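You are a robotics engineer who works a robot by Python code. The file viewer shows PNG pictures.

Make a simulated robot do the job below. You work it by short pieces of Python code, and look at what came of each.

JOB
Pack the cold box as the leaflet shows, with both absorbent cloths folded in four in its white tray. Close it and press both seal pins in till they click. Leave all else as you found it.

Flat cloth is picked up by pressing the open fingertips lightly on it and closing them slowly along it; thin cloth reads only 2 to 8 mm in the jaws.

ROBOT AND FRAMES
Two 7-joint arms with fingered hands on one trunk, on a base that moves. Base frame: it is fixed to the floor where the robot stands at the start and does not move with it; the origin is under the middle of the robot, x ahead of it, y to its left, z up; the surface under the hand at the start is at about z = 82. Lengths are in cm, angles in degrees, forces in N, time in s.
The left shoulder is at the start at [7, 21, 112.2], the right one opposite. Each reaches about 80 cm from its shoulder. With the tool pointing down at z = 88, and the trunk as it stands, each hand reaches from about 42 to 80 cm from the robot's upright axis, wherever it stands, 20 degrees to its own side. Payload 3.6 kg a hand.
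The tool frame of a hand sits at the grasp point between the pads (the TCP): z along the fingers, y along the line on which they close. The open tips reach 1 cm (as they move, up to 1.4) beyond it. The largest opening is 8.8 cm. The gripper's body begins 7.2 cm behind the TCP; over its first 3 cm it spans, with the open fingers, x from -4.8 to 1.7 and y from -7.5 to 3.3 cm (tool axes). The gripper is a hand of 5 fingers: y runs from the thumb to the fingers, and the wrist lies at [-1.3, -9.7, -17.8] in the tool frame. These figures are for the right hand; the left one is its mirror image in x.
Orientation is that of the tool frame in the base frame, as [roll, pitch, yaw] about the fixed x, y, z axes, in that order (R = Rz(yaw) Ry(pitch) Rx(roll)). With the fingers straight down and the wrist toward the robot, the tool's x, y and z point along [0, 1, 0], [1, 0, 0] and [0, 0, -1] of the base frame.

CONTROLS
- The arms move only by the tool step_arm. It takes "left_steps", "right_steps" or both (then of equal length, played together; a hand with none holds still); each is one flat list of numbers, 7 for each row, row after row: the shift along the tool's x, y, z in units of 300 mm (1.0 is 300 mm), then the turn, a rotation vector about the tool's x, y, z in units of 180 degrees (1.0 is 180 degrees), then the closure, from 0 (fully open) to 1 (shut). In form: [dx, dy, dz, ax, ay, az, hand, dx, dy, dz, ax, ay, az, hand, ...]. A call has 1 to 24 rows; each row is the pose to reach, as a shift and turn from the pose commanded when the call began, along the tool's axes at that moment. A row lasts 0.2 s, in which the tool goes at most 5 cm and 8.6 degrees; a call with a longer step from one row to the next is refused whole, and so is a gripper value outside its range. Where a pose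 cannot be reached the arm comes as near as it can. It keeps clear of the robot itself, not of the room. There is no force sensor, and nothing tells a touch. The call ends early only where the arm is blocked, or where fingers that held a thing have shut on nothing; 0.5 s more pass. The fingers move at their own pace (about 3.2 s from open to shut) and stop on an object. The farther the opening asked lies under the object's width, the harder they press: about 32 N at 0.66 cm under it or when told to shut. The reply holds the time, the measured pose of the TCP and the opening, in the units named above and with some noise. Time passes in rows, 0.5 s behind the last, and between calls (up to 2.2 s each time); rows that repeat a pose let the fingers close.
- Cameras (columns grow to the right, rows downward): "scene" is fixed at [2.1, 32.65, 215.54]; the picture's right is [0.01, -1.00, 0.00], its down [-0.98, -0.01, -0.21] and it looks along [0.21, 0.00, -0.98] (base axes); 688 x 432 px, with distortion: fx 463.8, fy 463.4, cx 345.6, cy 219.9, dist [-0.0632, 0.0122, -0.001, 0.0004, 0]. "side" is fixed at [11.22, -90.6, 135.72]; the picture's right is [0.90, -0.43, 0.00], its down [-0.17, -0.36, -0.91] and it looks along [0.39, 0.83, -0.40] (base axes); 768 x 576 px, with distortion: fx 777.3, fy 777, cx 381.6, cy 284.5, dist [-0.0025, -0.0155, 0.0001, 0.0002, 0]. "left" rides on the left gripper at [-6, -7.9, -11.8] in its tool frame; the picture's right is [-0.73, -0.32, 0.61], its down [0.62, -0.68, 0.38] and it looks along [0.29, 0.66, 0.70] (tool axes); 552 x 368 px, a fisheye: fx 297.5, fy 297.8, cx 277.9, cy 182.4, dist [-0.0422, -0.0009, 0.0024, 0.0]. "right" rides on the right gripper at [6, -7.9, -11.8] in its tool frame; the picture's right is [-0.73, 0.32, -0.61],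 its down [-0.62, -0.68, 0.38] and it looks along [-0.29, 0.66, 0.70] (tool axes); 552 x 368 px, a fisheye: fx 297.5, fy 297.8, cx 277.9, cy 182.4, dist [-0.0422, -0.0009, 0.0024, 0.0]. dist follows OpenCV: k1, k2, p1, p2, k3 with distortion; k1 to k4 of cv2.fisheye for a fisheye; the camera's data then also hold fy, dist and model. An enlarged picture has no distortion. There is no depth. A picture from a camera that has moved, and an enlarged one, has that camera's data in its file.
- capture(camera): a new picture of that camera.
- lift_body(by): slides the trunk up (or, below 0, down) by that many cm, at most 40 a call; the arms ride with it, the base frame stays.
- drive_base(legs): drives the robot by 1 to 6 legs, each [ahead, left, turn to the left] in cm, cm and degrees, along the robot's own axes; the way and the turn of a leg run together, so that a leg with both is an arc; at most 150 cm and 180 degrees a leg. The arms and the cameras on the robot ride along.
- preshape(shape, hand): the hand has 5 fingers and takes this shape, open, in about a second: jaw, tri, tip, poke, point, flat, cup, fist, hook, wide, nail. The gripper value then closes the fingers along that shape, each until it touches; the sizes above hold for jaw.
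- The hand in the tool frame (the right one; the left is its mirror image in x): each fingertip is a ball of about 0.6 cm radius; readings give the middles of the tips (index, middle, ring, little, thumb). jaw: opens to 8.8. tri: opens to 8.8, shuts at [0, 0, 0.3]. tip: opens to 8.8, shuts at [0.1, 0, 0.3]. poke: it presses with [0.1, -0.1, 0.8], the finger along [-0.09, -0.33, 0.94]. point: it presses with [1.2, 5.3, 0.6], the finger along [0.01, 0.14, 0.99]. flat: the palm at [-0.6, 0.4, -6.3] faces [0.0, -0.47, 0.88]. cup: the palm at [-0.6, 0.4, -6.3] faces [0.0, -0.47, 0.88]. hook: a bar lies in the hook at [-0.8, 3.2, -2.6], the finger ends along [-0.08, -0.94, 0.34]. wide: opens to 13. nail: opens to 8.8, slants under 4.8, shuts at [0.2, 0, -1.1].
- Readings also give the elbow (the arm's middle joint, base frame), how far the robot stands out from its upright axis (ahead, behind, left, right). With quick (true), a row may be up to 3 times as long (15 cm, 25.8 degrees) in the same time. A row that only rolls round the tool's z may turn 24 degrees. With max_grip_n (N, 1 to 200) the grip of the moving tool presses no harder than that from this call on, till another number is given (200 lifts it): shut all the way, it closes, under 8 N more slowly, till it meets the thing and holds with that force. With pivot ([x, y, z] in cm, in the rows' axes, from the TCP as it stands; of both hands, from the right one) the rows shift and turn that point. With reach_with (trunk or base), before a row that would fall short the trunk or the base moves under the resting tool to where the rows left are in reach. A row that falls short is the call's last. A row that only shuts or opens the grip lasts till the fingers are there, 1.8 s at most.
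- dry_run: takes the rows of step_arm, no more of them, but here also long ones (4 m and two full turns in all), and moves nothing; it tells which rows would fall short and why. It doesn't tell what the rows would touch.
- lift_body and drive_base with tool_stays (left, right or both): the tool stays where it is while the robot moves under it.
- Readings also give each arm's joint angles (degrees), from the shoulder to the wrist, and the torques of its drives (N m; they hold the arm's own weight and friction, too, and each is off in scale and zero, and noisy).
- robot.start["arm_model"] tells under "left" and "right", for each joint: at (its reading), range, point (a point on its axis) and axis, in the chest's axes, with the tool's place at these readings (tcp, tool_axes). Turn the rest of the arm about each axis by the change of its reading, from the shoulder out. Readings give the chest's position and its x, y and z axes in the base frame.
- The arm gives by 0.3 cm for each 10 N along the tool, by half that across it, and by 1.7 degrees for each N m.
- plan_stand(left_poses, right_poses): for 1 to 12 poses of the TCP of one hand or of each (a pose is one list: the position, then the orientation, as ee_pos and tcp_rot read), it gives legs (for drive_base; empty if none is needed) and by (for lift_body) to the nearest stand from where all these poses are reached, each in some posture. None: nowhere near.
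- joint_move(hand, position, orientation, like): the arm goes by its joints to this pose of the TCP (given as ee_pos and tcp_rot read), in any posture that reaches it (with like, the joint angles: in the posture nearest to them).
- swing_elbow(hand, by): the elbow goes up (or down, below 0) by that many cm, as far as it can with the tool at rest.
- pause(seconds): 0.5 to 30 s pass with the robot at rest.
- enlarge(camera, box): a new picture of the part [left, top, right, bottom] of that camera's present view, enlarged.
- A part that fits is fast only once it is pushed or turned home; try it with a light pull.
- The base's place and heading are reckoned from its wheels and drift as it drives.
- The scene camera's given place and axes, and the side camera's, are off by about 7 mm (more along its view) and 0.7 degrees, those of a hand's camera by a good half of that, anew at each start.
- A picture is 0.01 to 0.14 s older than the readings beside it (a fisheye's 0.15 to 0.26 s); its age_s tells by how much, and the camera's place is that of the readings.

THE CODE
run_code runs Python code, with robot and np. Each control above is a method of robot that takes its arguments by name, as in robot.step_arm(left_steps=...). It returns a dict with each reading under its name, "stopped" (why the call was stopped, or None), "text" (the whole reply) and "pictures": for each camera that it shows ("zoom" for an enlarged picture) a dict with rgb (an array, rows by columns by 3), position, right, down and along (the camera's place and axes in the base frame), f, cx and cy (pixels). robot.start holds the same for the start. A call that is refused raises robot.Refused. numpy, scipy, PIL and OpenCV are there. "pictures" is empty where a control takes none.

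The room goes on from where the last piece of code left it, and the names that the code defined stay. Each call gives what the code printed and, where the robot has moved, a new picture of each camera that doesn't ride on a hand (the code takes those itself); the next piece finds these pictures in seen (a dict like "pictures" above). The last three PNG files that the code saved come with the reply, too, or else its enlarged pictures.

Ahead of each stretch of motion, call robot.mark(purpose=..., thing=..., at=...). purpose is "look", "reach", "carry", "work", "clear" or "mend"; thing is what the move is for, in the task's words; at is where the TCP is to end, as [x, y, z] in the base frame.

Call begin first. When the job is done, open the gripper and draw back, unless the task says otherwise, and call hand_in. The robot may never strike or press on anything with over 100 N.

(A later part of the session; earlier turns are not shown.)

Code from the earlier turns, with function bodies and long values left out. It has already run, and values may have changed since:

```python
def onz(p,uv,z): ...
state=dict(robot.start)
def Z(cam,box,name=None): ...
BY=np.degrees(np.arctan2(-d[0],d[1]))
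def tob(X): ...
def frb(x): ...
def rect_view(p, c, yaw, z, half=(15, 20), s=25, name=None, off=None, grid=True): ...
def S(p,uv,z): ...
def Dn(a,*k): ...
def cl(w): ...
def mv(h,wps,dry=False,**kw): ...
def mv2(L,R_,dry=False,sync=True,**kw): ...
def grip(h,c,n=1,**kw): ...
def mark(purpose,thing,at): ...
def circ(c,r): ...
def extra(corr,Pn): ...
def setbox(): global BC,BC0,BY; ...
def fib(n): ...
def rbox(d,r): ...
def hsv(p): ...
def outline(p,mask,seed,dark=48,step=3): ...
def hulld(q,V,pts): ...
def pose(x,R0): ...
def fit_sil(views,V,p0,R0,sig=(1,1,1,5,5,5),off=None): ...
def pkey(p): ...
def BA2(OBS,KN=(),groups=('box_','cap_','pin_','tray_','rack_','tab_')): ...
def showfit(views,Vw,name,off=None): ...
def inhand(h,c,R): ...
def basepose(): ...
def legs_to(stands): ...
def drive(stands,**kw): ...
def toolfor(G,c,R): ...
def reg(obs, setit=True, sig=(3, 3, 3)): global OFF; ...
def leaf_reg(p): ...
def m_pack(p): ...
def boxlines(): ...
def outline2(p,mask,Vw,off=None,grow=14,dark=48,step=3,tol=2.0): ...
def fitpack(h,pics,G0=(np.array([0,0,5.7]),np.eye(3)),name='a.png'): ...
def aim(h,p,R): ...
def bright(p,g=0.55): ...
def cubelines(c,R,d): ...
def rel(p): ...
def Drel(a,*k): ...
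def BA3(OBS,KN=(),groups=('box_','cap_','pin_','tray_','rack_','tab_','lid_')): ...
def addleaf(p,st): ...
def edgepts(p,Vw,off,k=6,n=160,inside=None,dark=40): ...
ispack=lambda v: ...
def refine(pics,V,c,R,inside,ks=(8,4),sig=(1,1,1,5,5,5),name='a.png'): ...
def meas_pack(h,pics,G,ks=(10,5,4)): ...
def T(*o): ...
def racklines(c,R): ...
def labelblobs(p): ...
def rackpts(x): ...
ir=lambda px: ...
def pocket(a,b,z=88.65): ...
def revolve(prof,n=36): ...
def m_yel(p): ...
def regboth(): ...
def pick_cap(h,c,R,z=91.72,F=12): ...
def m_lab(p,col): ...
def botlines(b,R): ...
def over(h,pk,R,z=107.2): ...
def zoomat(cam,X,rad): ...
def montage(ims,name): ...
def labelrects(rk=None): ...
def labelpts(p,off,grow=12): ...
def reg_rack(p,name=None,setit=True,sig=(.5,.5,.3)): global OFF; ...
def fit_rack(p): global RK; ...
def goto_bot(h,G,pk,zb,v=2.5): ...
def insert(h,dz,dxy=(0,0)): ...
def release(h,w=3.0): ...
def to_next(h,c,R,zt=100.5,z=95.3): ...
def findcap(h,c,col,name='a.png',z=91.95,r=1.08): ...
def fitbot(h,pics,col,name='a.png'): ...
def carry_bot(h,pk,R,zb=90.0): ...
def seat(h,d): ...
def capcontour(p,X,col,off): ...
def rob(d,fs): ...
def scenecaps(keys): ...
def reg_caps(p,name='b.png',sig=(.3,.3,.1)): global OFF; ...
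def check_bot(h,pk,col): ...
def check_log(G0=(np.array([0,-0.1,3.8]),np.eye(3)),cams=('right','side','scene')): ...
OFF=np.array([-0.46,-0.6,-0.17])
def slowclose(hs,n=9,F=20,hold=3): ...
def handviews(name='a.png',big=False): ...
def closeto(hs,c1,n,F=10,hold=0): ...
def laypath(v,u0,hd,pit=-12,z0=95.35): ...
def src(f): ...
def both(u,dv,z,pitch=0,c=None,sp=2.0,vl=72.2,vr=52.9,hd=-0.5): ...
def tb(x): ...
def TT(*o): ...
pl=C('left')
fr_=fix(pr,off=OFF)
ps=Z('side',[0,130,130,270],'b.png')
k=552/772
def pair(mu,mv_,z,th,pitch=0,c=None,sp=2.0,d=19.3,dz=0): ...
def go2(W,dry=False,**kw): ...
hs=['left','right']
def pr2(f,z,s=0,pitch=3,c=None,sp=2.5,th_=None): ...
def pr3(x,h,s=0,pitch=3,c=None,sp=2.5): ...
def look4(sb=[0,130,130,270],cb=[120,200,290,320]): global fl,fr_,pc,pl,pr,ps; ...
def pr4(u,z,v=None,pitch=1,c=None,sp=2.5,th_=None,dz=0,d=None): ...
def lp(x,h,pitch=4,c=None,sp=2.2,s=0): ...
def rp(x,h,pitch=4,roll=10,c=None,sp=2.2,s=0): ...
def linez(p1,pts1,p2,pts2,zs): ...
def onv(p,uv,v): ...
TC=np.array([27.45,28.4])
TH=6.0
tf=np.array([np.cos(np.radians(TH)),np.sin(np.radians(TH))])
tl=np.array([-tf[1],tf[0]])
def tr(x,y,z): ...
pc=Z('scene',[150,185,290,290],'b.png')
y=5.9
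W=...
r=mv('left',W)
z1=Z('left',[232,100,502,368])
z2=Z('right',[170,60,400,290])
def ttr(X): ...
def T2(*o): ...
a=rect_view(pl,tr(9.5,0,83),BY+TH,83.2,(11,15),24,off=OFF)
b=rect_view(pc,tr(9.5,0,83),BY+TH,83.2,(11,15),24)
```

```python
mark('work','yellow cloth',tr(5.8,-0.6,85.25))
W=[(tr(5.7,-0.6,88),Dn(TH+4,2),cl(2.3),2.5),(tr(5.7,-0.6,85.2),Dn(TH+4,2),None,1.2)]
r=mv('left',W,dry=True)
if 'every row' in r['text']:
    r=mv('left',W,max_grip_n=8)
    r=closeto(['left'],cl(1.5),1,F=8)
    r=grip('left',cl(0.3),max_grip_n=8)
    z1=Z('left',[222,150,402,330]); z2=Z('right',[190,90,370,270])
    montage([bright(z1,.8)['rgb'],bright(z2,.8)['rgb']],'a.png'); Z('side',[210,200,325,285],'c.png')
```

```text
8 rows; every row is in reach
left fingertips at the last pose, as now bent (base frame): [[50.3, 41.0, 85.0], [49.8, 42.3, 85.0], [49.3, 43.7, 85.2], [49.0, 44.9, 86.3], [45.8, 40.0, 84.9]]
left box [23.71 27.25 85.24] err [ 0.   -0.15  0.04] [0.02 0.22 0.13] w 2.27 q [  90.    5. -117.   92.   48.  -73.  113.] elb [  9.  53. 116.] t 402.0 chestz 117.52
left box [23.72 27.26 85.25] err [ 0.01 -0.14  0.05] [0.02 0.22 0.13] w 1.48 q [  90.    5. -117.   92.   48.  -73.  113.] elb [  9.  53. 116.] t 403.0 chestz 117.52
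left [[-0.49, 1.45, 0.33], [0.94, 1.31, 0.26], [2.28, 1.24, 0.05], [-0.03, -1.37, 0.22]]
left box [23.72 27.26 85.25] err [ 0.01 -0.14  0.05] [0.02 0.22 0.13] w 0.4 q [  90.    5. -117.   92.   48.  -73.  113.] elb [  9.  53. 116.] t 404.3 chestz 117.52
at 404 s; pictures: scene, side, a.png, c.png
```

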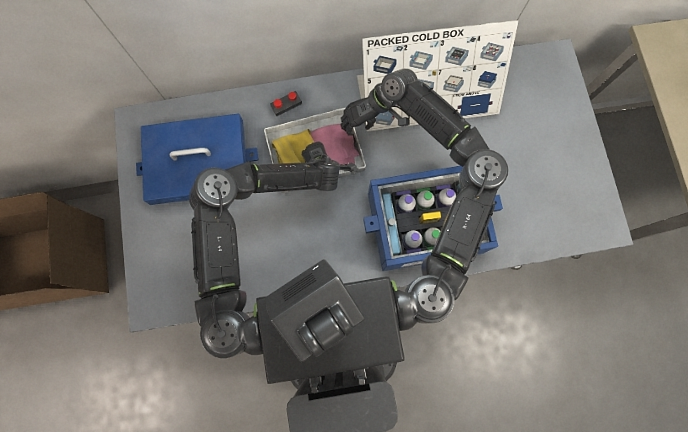

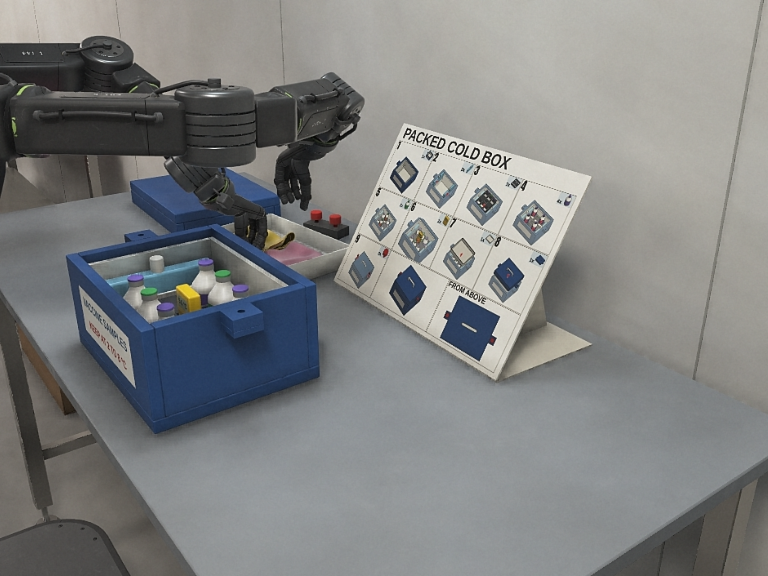

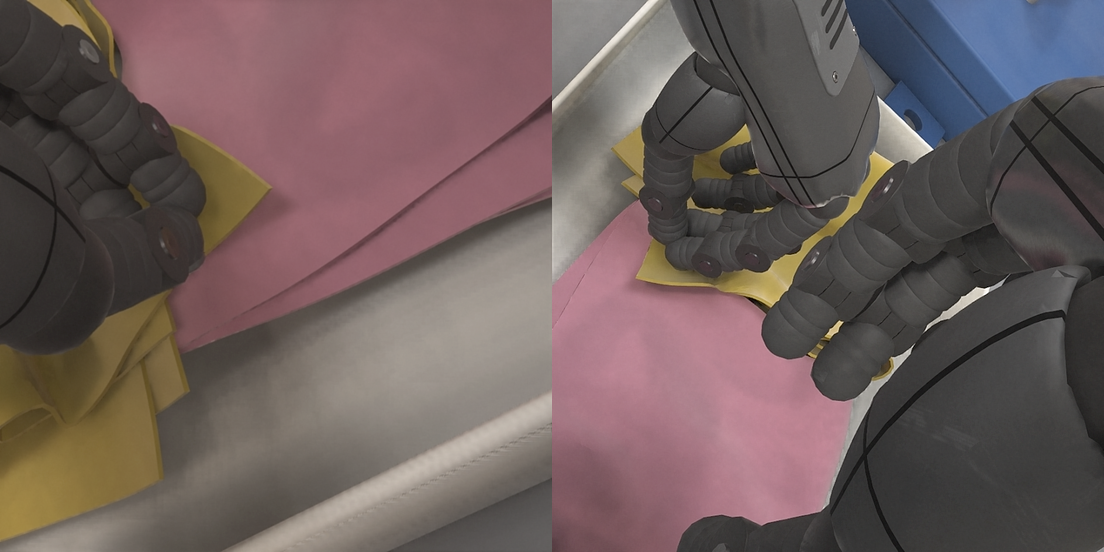

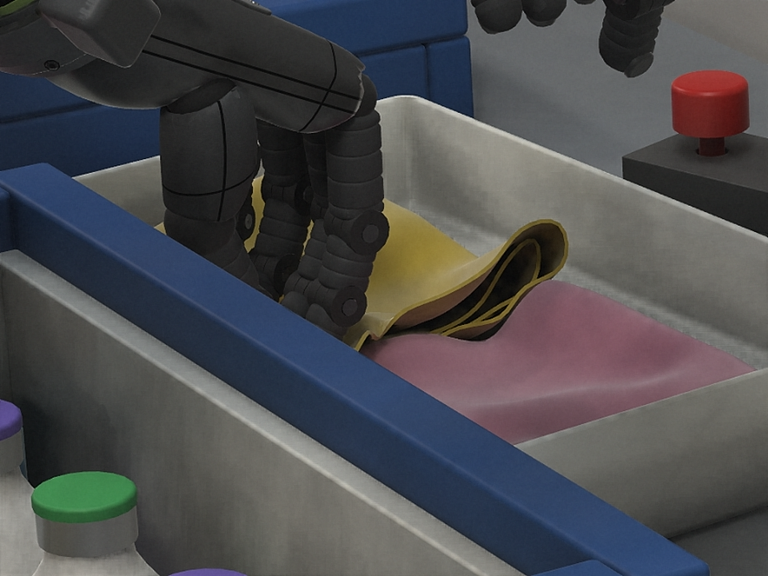

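```python
W=[(tr(5.8,-0.7,84.6),None,None,0.7),(tr(3.6,1.2,84.35),None,None,0.8),(tr(3.8,1.3,87.5),None,None,1.6)]
r=mv('left',W)
z1=Z('left',[222,130,442,350]); z2=Z('right',[190,90,370,270])
montage([bright(z1,.8)['rgb'],bright(z2,.8)['rgb']],'a.png'); ps=Z('side',[210,200,325,285],'c.png')
```

```text
left box [21.65 28.95 87.5 ] err [ 0.03 -0.15  0.  ] [0.02 0.22 0.13] w 0.25 q [  94.    9. -117.  101.   49.  -76.  115.] elb [  9.  55. 118.] t 406.5 chestz 117.38
at 406 s; pictures: scene, side, a.png, c.png
```

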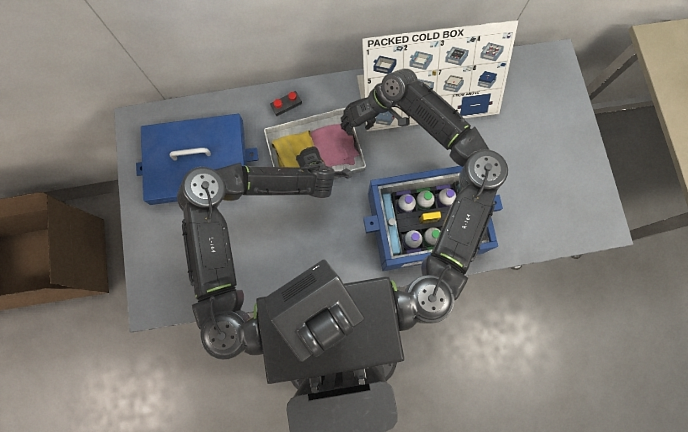

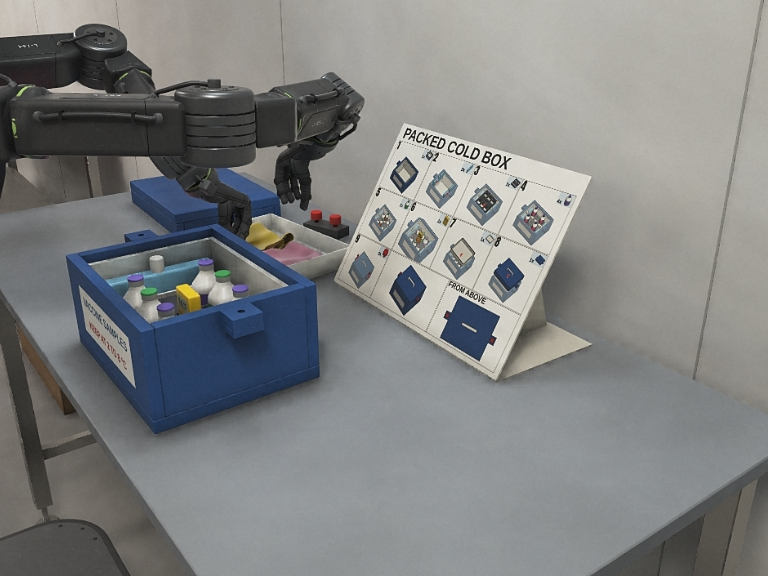

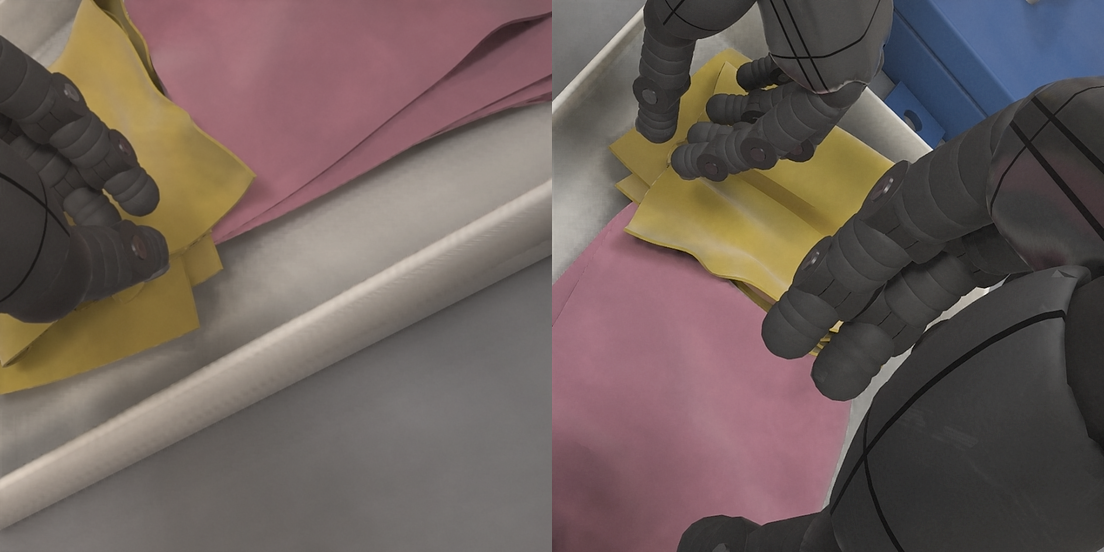

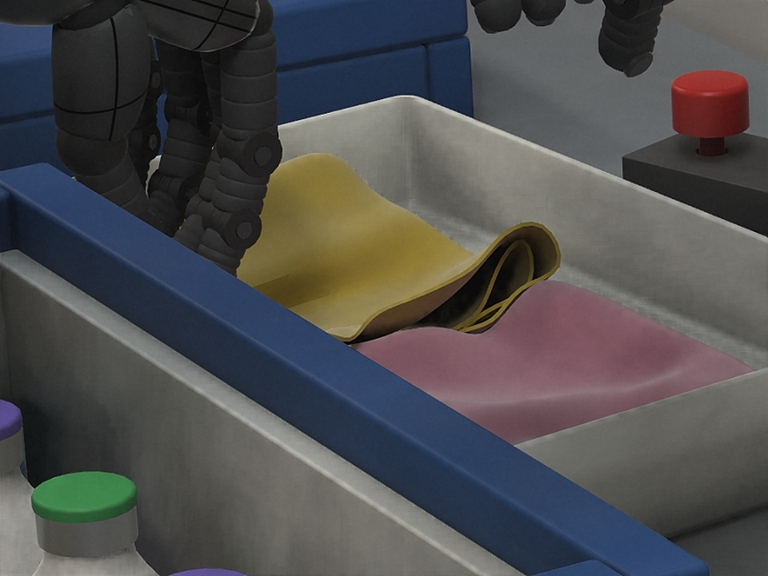

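```python
print('top',T2((z1,(256,177)),(z2,(625-552,229))),'3rd',T2((z1,(223,268)),(z2,(615-552,185))),'4th',T2((z1,(200,327)),(z2,(610-552,148))))
mark('work','yellow cloth',tr(14.4,1.7,84.1))
W=[(tr(11,1.7,88.6),Dn(TH+2,0),cl(0.6),2.5),(tr(14.2,1.7,87.8),Dn(TH,0),None,1.8),(tr(14.4,1.7,84.9),None,None,1.3),(tr(14.4,1.7,84.1),None,None,0.5,3),(tr(13.6,2.2,89.5),None,None,2.2)]
r=mv('left',W,dry=True)
if 'every row' in r['text']:
    r=mv('left',W)
    z1=Z('left',[222,130,492,368]); z2=Z('right',[190,90,370,270])
    montage([bright(z1,.8)['rgb'],bright(z2,.8)['rgb']],'a.png'); ps=Z('side',[210,200,325,285],'c.png'); pc=Z('scene',[262,115,372,195],'b.png')
```

```text
top (array([ 4.3, -2. , 84.9]), array([0.11, 0.11])) 3rd (array([ 3.2,  0.7, 83.3]), array([0.14, 0.14])) 4th (array([ 2.2,  2.3, 82.8]), array([0.11, 0.11]))
14 rows; every row is in reach
left fingertips at the last pose, as now bent (base frame): [[55.6, 45.3, 89.2], [55.3, 46.7, 89.1], [54.8, 48.2, 89.5], [54.7, 49.4, 90.5], [54.0, 45.4, 89.2]]
left box [31.27 30.85 89.5 ] err [-0.   -0.17  0.  ] [0.19 0.06 0.03] w 0.5 q [  94.   10. -115.   81.   57.  -62.   93.] elb [  9.  56. 119.] t 409.8 chestz 117.72
at 410 s; pictures: scene, side, a.png, c.png, b.png
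```

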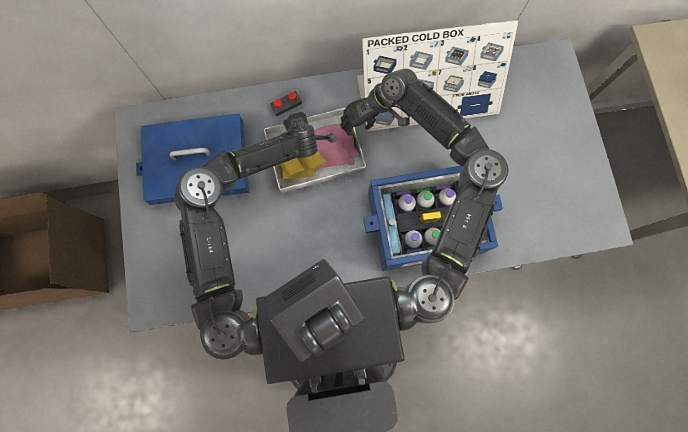

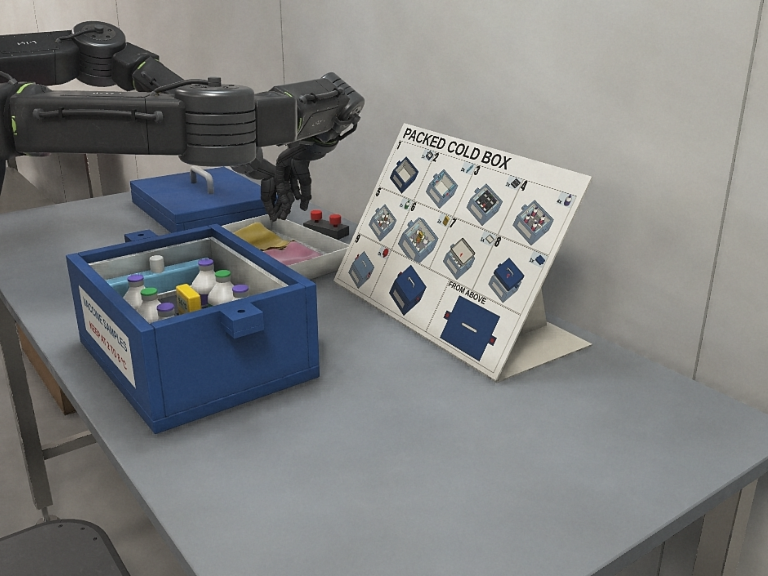

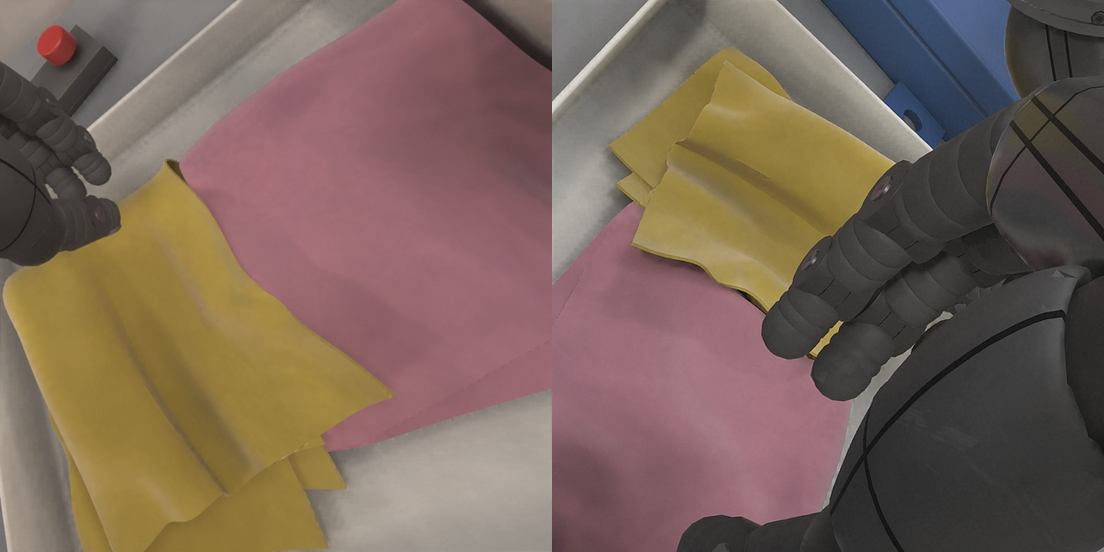

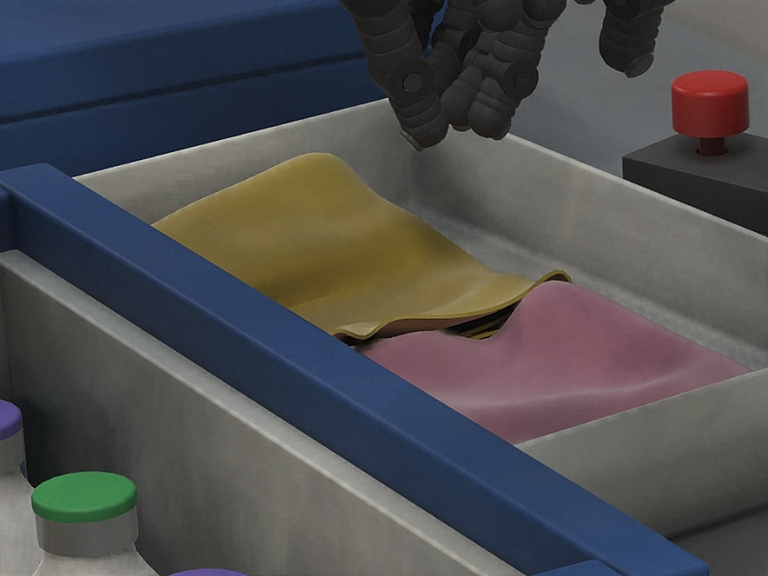

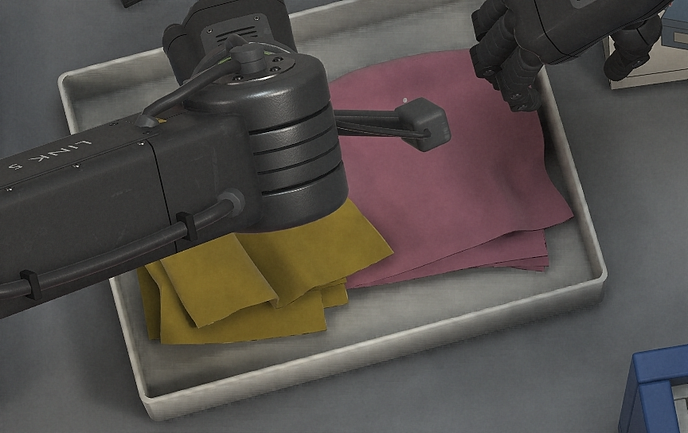

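```python
mark('reach','white tray',tr(8.9,12.75,85.1))
L=[(tr(11,8,92),Dn(-40,0),cl(1.6),3.5),(tr(8.9,12.75,89.5),Dn(TH-90,0),cl(2.2),3)]
R_=[(tr(8.3,-12.7,93),Dn(TH+90,0),cl(2.6),3.5),(tr(8.9,-12.75,89.5),Dn(TH+90,0),cl(2.2),3)]
r=mv2(L,R_,dry=True)
if 'every row' in r['text']:
    r=mv2(L,R_)
    look4([210,190,360,300],[255,100,385,200])
```

```text
13 rows; every row is in reach
left fingertips at the last pose, as now bent (base frame): [[47.0, 53.4, 89.2], [48.3, 53.8, 89.1], [49.8, 54.1, 89.5], [51.0, 54.4, 90.5], [47.0, 55.3, 89.2]]
right fingertips at the last pose, as now bent (base frame): [[53.4, 32.1, 89.2], [54.7, 32.5, 89.2], [56.1, 32.9, 89.4], [57.3, 33.5, 90.5], [55.2, 27.7, 89.3]]
left box [25.55 40.94 89.55] err [ 0.04 -0.07  0.05] [-0.25  0.13 -0.17] w 2.05 q [  86.   38. -102.   83.  119.  -48.  -54.] elb [  4.  69. 115.] t 413.5 chestz 117.68
right box [28.23 15.55 89.49] err [ 0.06 -0.09 -0.01] [0.23 0.28 0.03] w 2.27 q [ 81.  36. -94.  65. 125. -67. -78.] elb [  4.  -5. 113.] t 413.5 chestz 117.68
at 414 s; pictures: scene, side, a.png, b.png, c.png
```

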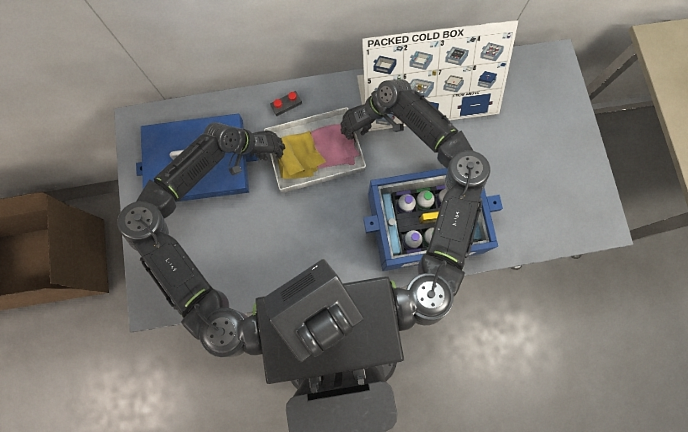

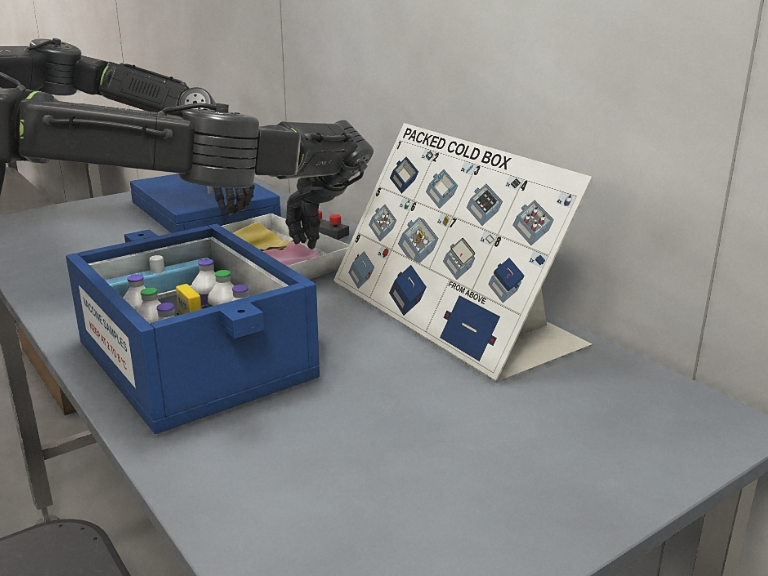

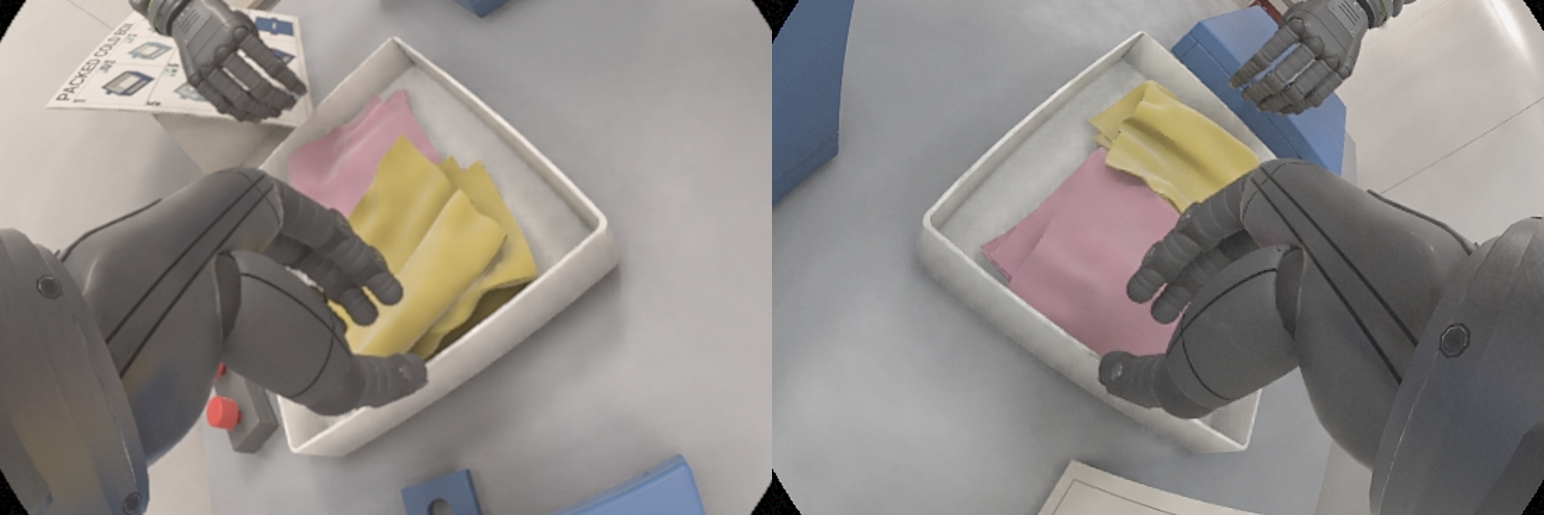

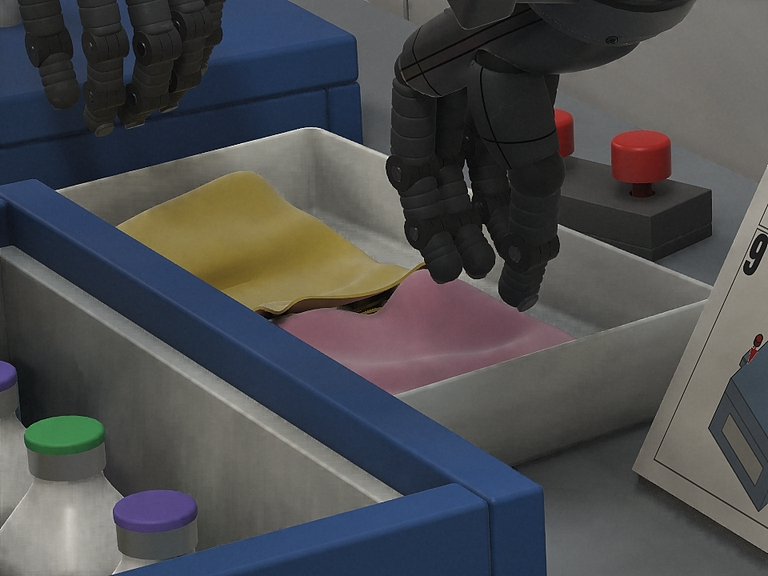

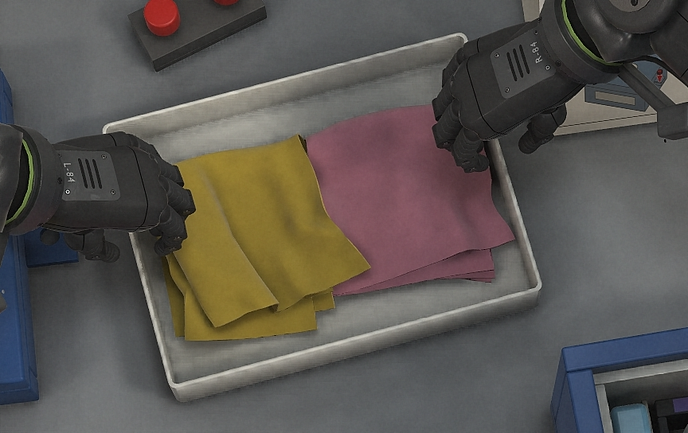

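```python
zl=Z('left',[180,100,470,368]); zr=Z('right',[82,100,372,368])
c=tr(9.5,0,85.85)
a=rect_view(zl,tr(9.5,9,85.85),BY+TH,85.85,(12,6),40,off=OFF); b=rect_view(zr,tr(9.5,-9,85.85),BY+TH,85.85,(12,6),40,off=OFF)
montage([a,b],'a.png')
rect_view(pc,c,BY+TH,85.85,(12,15),40,name='b.png')
print('leaflet corner',tb(S(ps,(633,471),82.3)),tb(onz(fr_,((1072-772)*k,461*k),82.3)))
```

```text
leaflet corner [31.5 12.1 82.3] [31.5 11.6 82.3]
at 414 s; pictures: a.png, b.png
```

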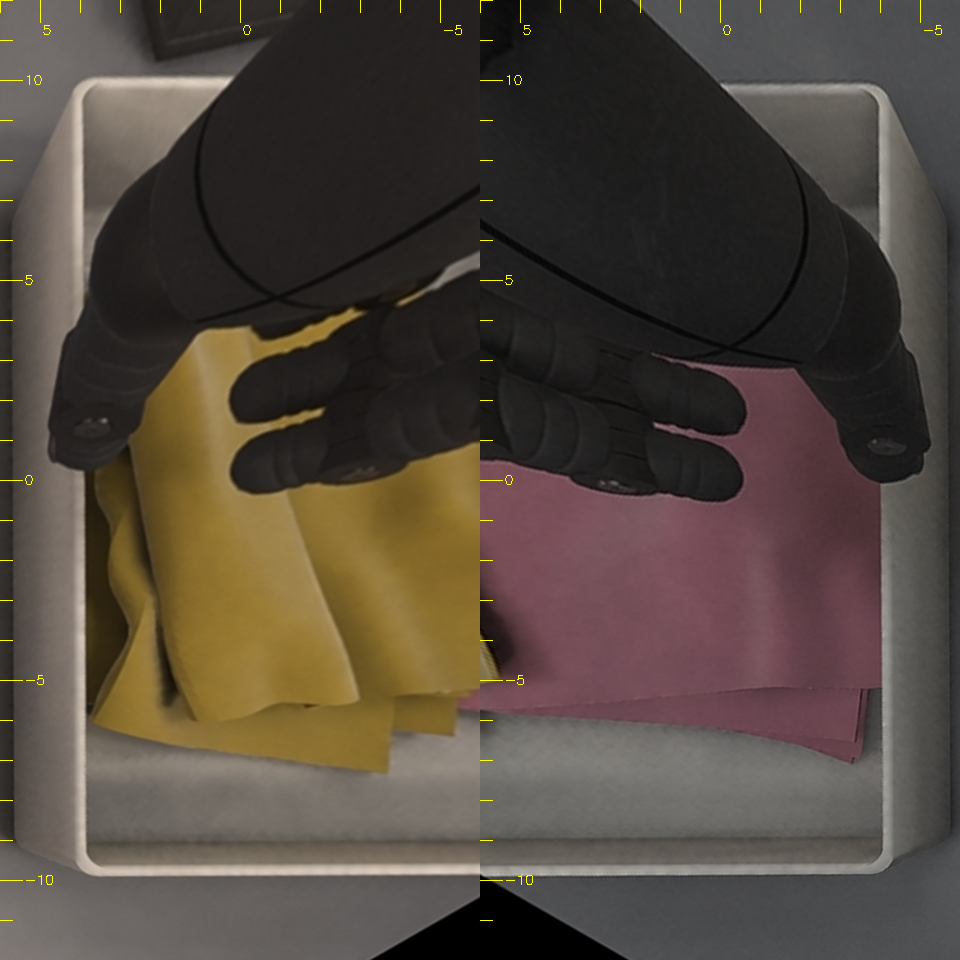

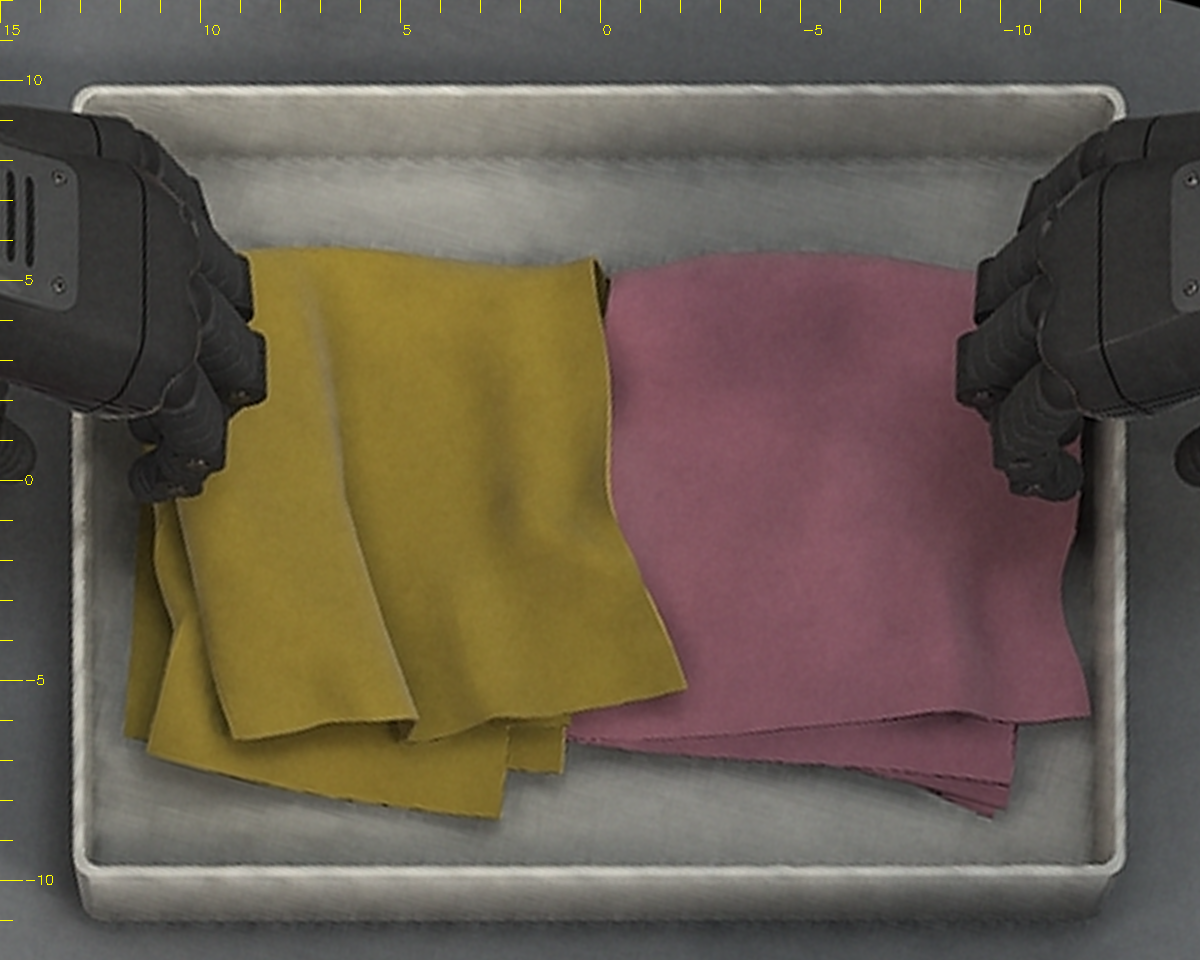

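```python
pb=Z('scene',[360,155,510,275]); 
rect_view(pb,frb([0,0,96.1]),BY,96.1,(13,16),40,name='a.png')
ps1=Z('side',[60,215,330,330]); 
rect_view(ps1,frb([0,0,96.1]),BY,96.1,(13,16),40,name='b.png')
Z('side',[430,225,490,290],'c.png')
```

```text
at 414 s; pictures: a.png, b.png, c.png
```

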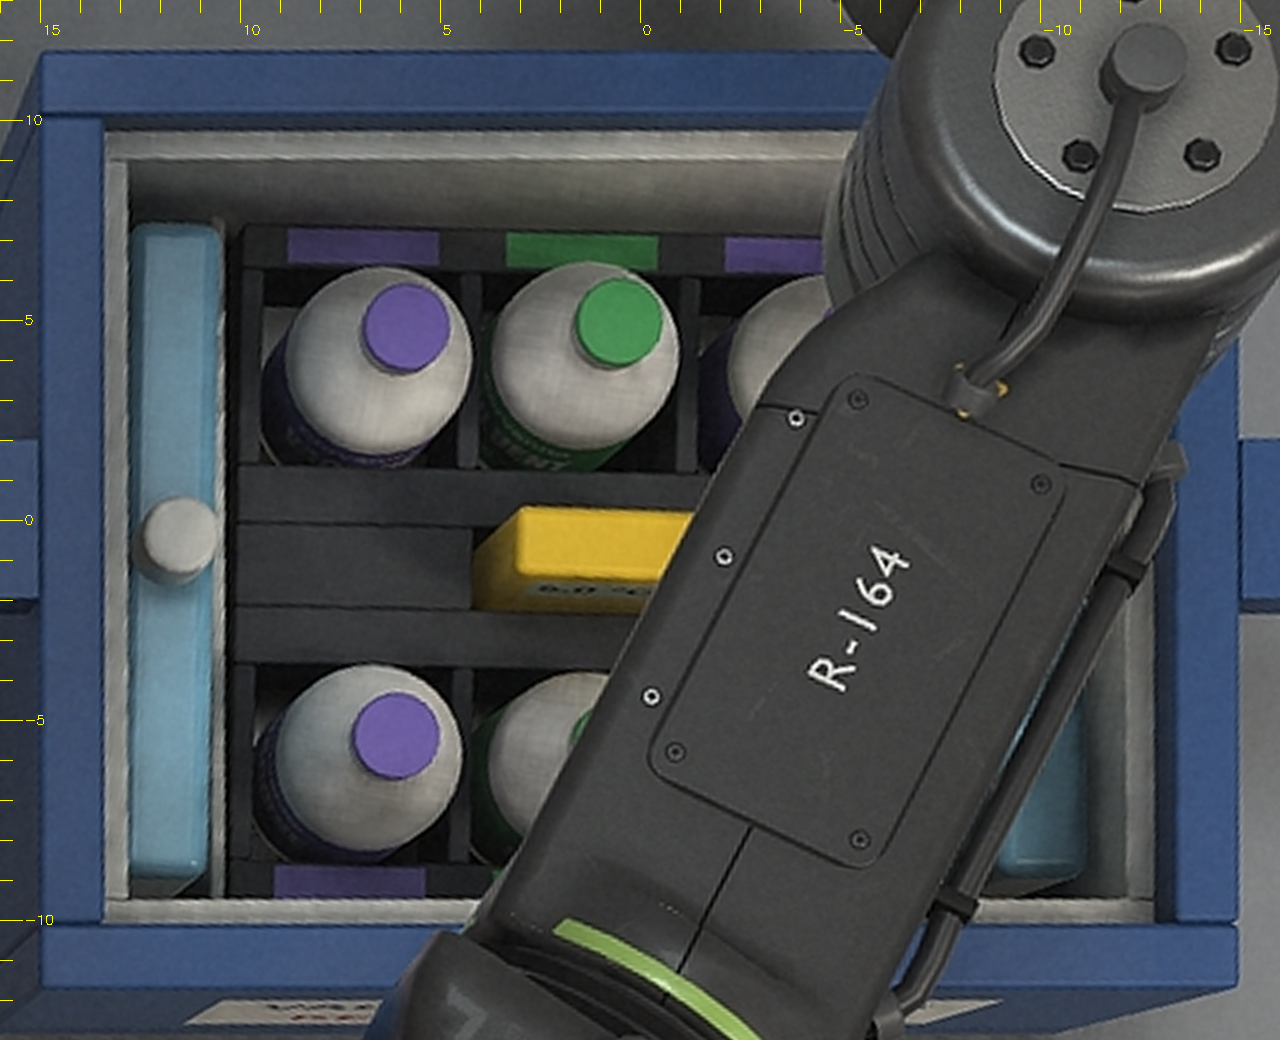

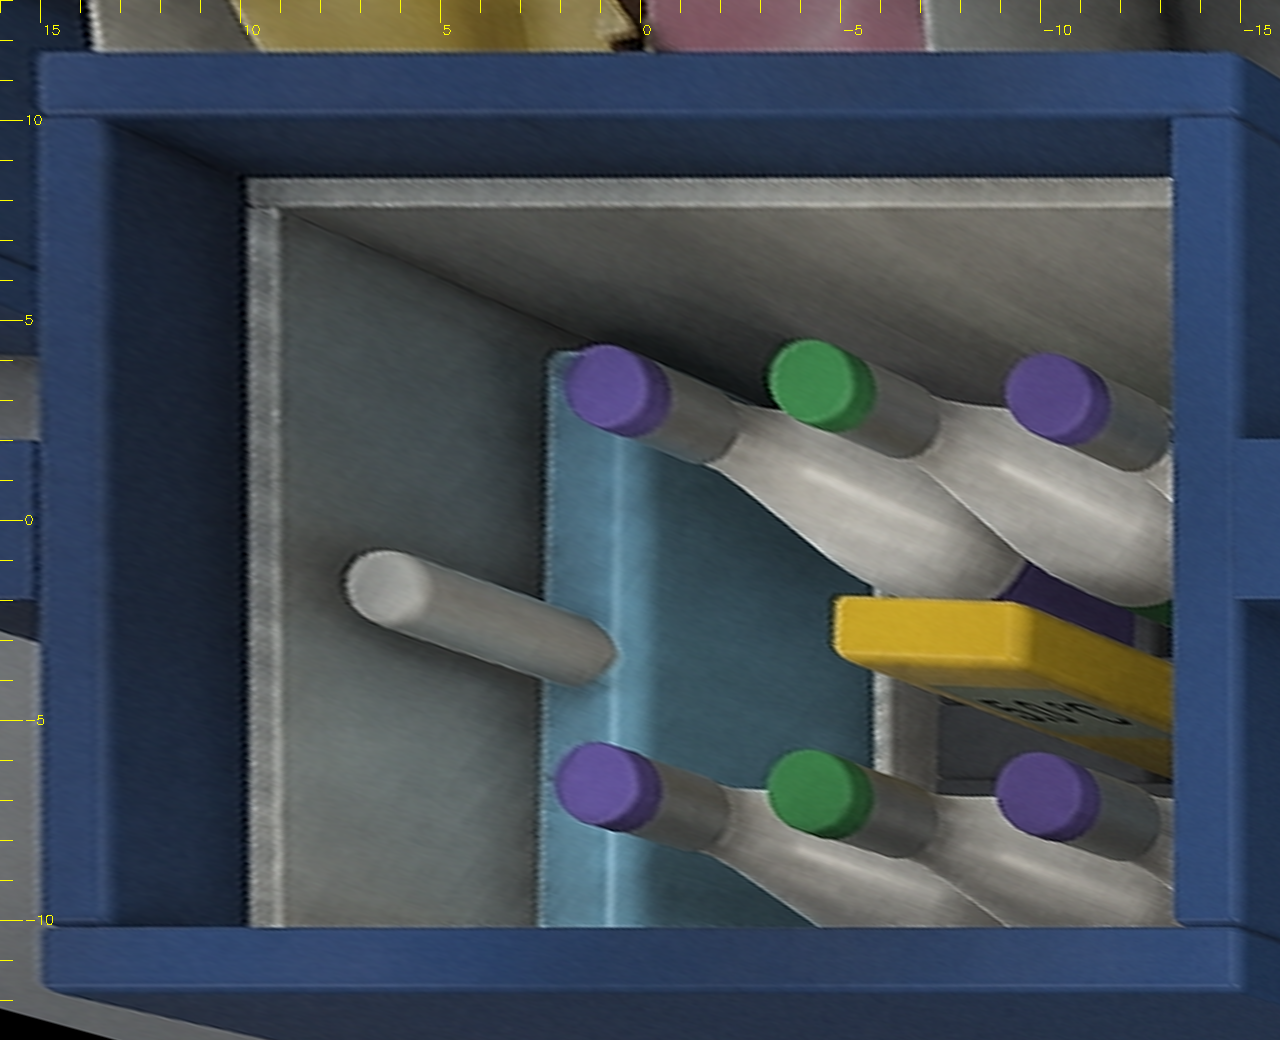

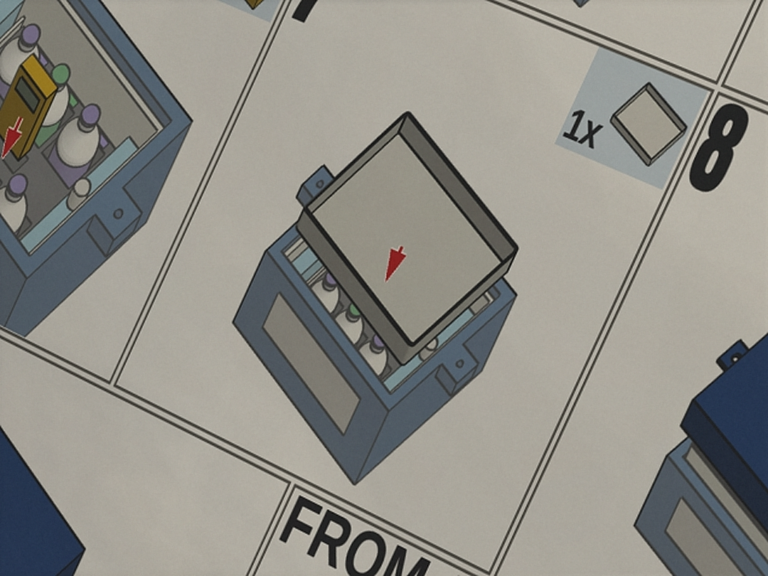

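```python
mark('reach','white tray',tr(9.0,13.15,85.05))
L=[(tr(9.0,13.15,86.8),Dn(TH-90,0),cl(1.8),1.6),(tr(9.0,13.15,85.05),Dn(TH-90,0),None,1.0)]
R_=[(tr(9.0,-13.07,86.8),Dn(TH+90,0),cl(1.8),1.6),(tr(9.0,-13.07,85.05),Dn(TH+90,0),None,1.0)]
r=mv2(L,R_,max_grip_n=18)
r=grip(hs,1.0,max_grip_n=18)
for h in hs: print(h,np.array(state[h+'_fingertips'])[[0,1,2,4]].tolist())
look4([210,190,360,300],[255,100,385,200])
zl=Z('left',[200,130,400,330]); zr=Z('right',[152,130,352,330])
montage([bright(zl,.8)['rgb'],bright(zr,.8)['rgb']],'a.png')
rect_view(pc,tr(9.5,0,85.85),BY+TH,85.85,(12,15),40,name='c.png')
```

```text
left box [25.61 41.37 85.12] err [ 0.04 -0.05  0.07] [-0.25  0.13 -0.17] w 1.87 q [  80.   37. -102.   79.  118.  -46.  -58.] elb [  4.  69. 113.] t 415.0 chestz 117.68
right box [28.36 15.32 85.04] err [ 0.05 -0.03 -0.01] [0.23 0.28 0.13] w 1.62 q [ 76.  33. -93.  59. 124. -65. -83.] elb [  5.  -4. 111.] t 415.0 chestz 117.68
left box [25.59 41.31 85.12] err [ 0.04 -0.11  0.07] [-0.22  0.04 -0.47] w 0.0 q [  80.   37. -101.   79.  118.  -46.  -58.] elb [  4.  69. 113.] t 416.8 chestz 117.68
right box [28.34 15.38 85.  ] err [ 0.02  0.03 -0.05] [0.23 0.28 0.43] w 0.0 q [ 76.  33. -93.  59. 124. -66. -83.] elb [  5.  -4. 111.] t 416.8 chestz 117.68
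left [[-0.27, 0.5, 0.18], [0.75, 0.47, 0.28], [2.2, 0.48, 0.13], [-0.01, -0.5, 0.23]]
right [[0.11, 0.48, 0.29], [-0.94, 0.61, 0.31], [-2.35, 0.47, 0.08], [-0.1, -0.5, 0.25]]
at 417 s; pictures: scene, side, b.png, a.png, c.png
```

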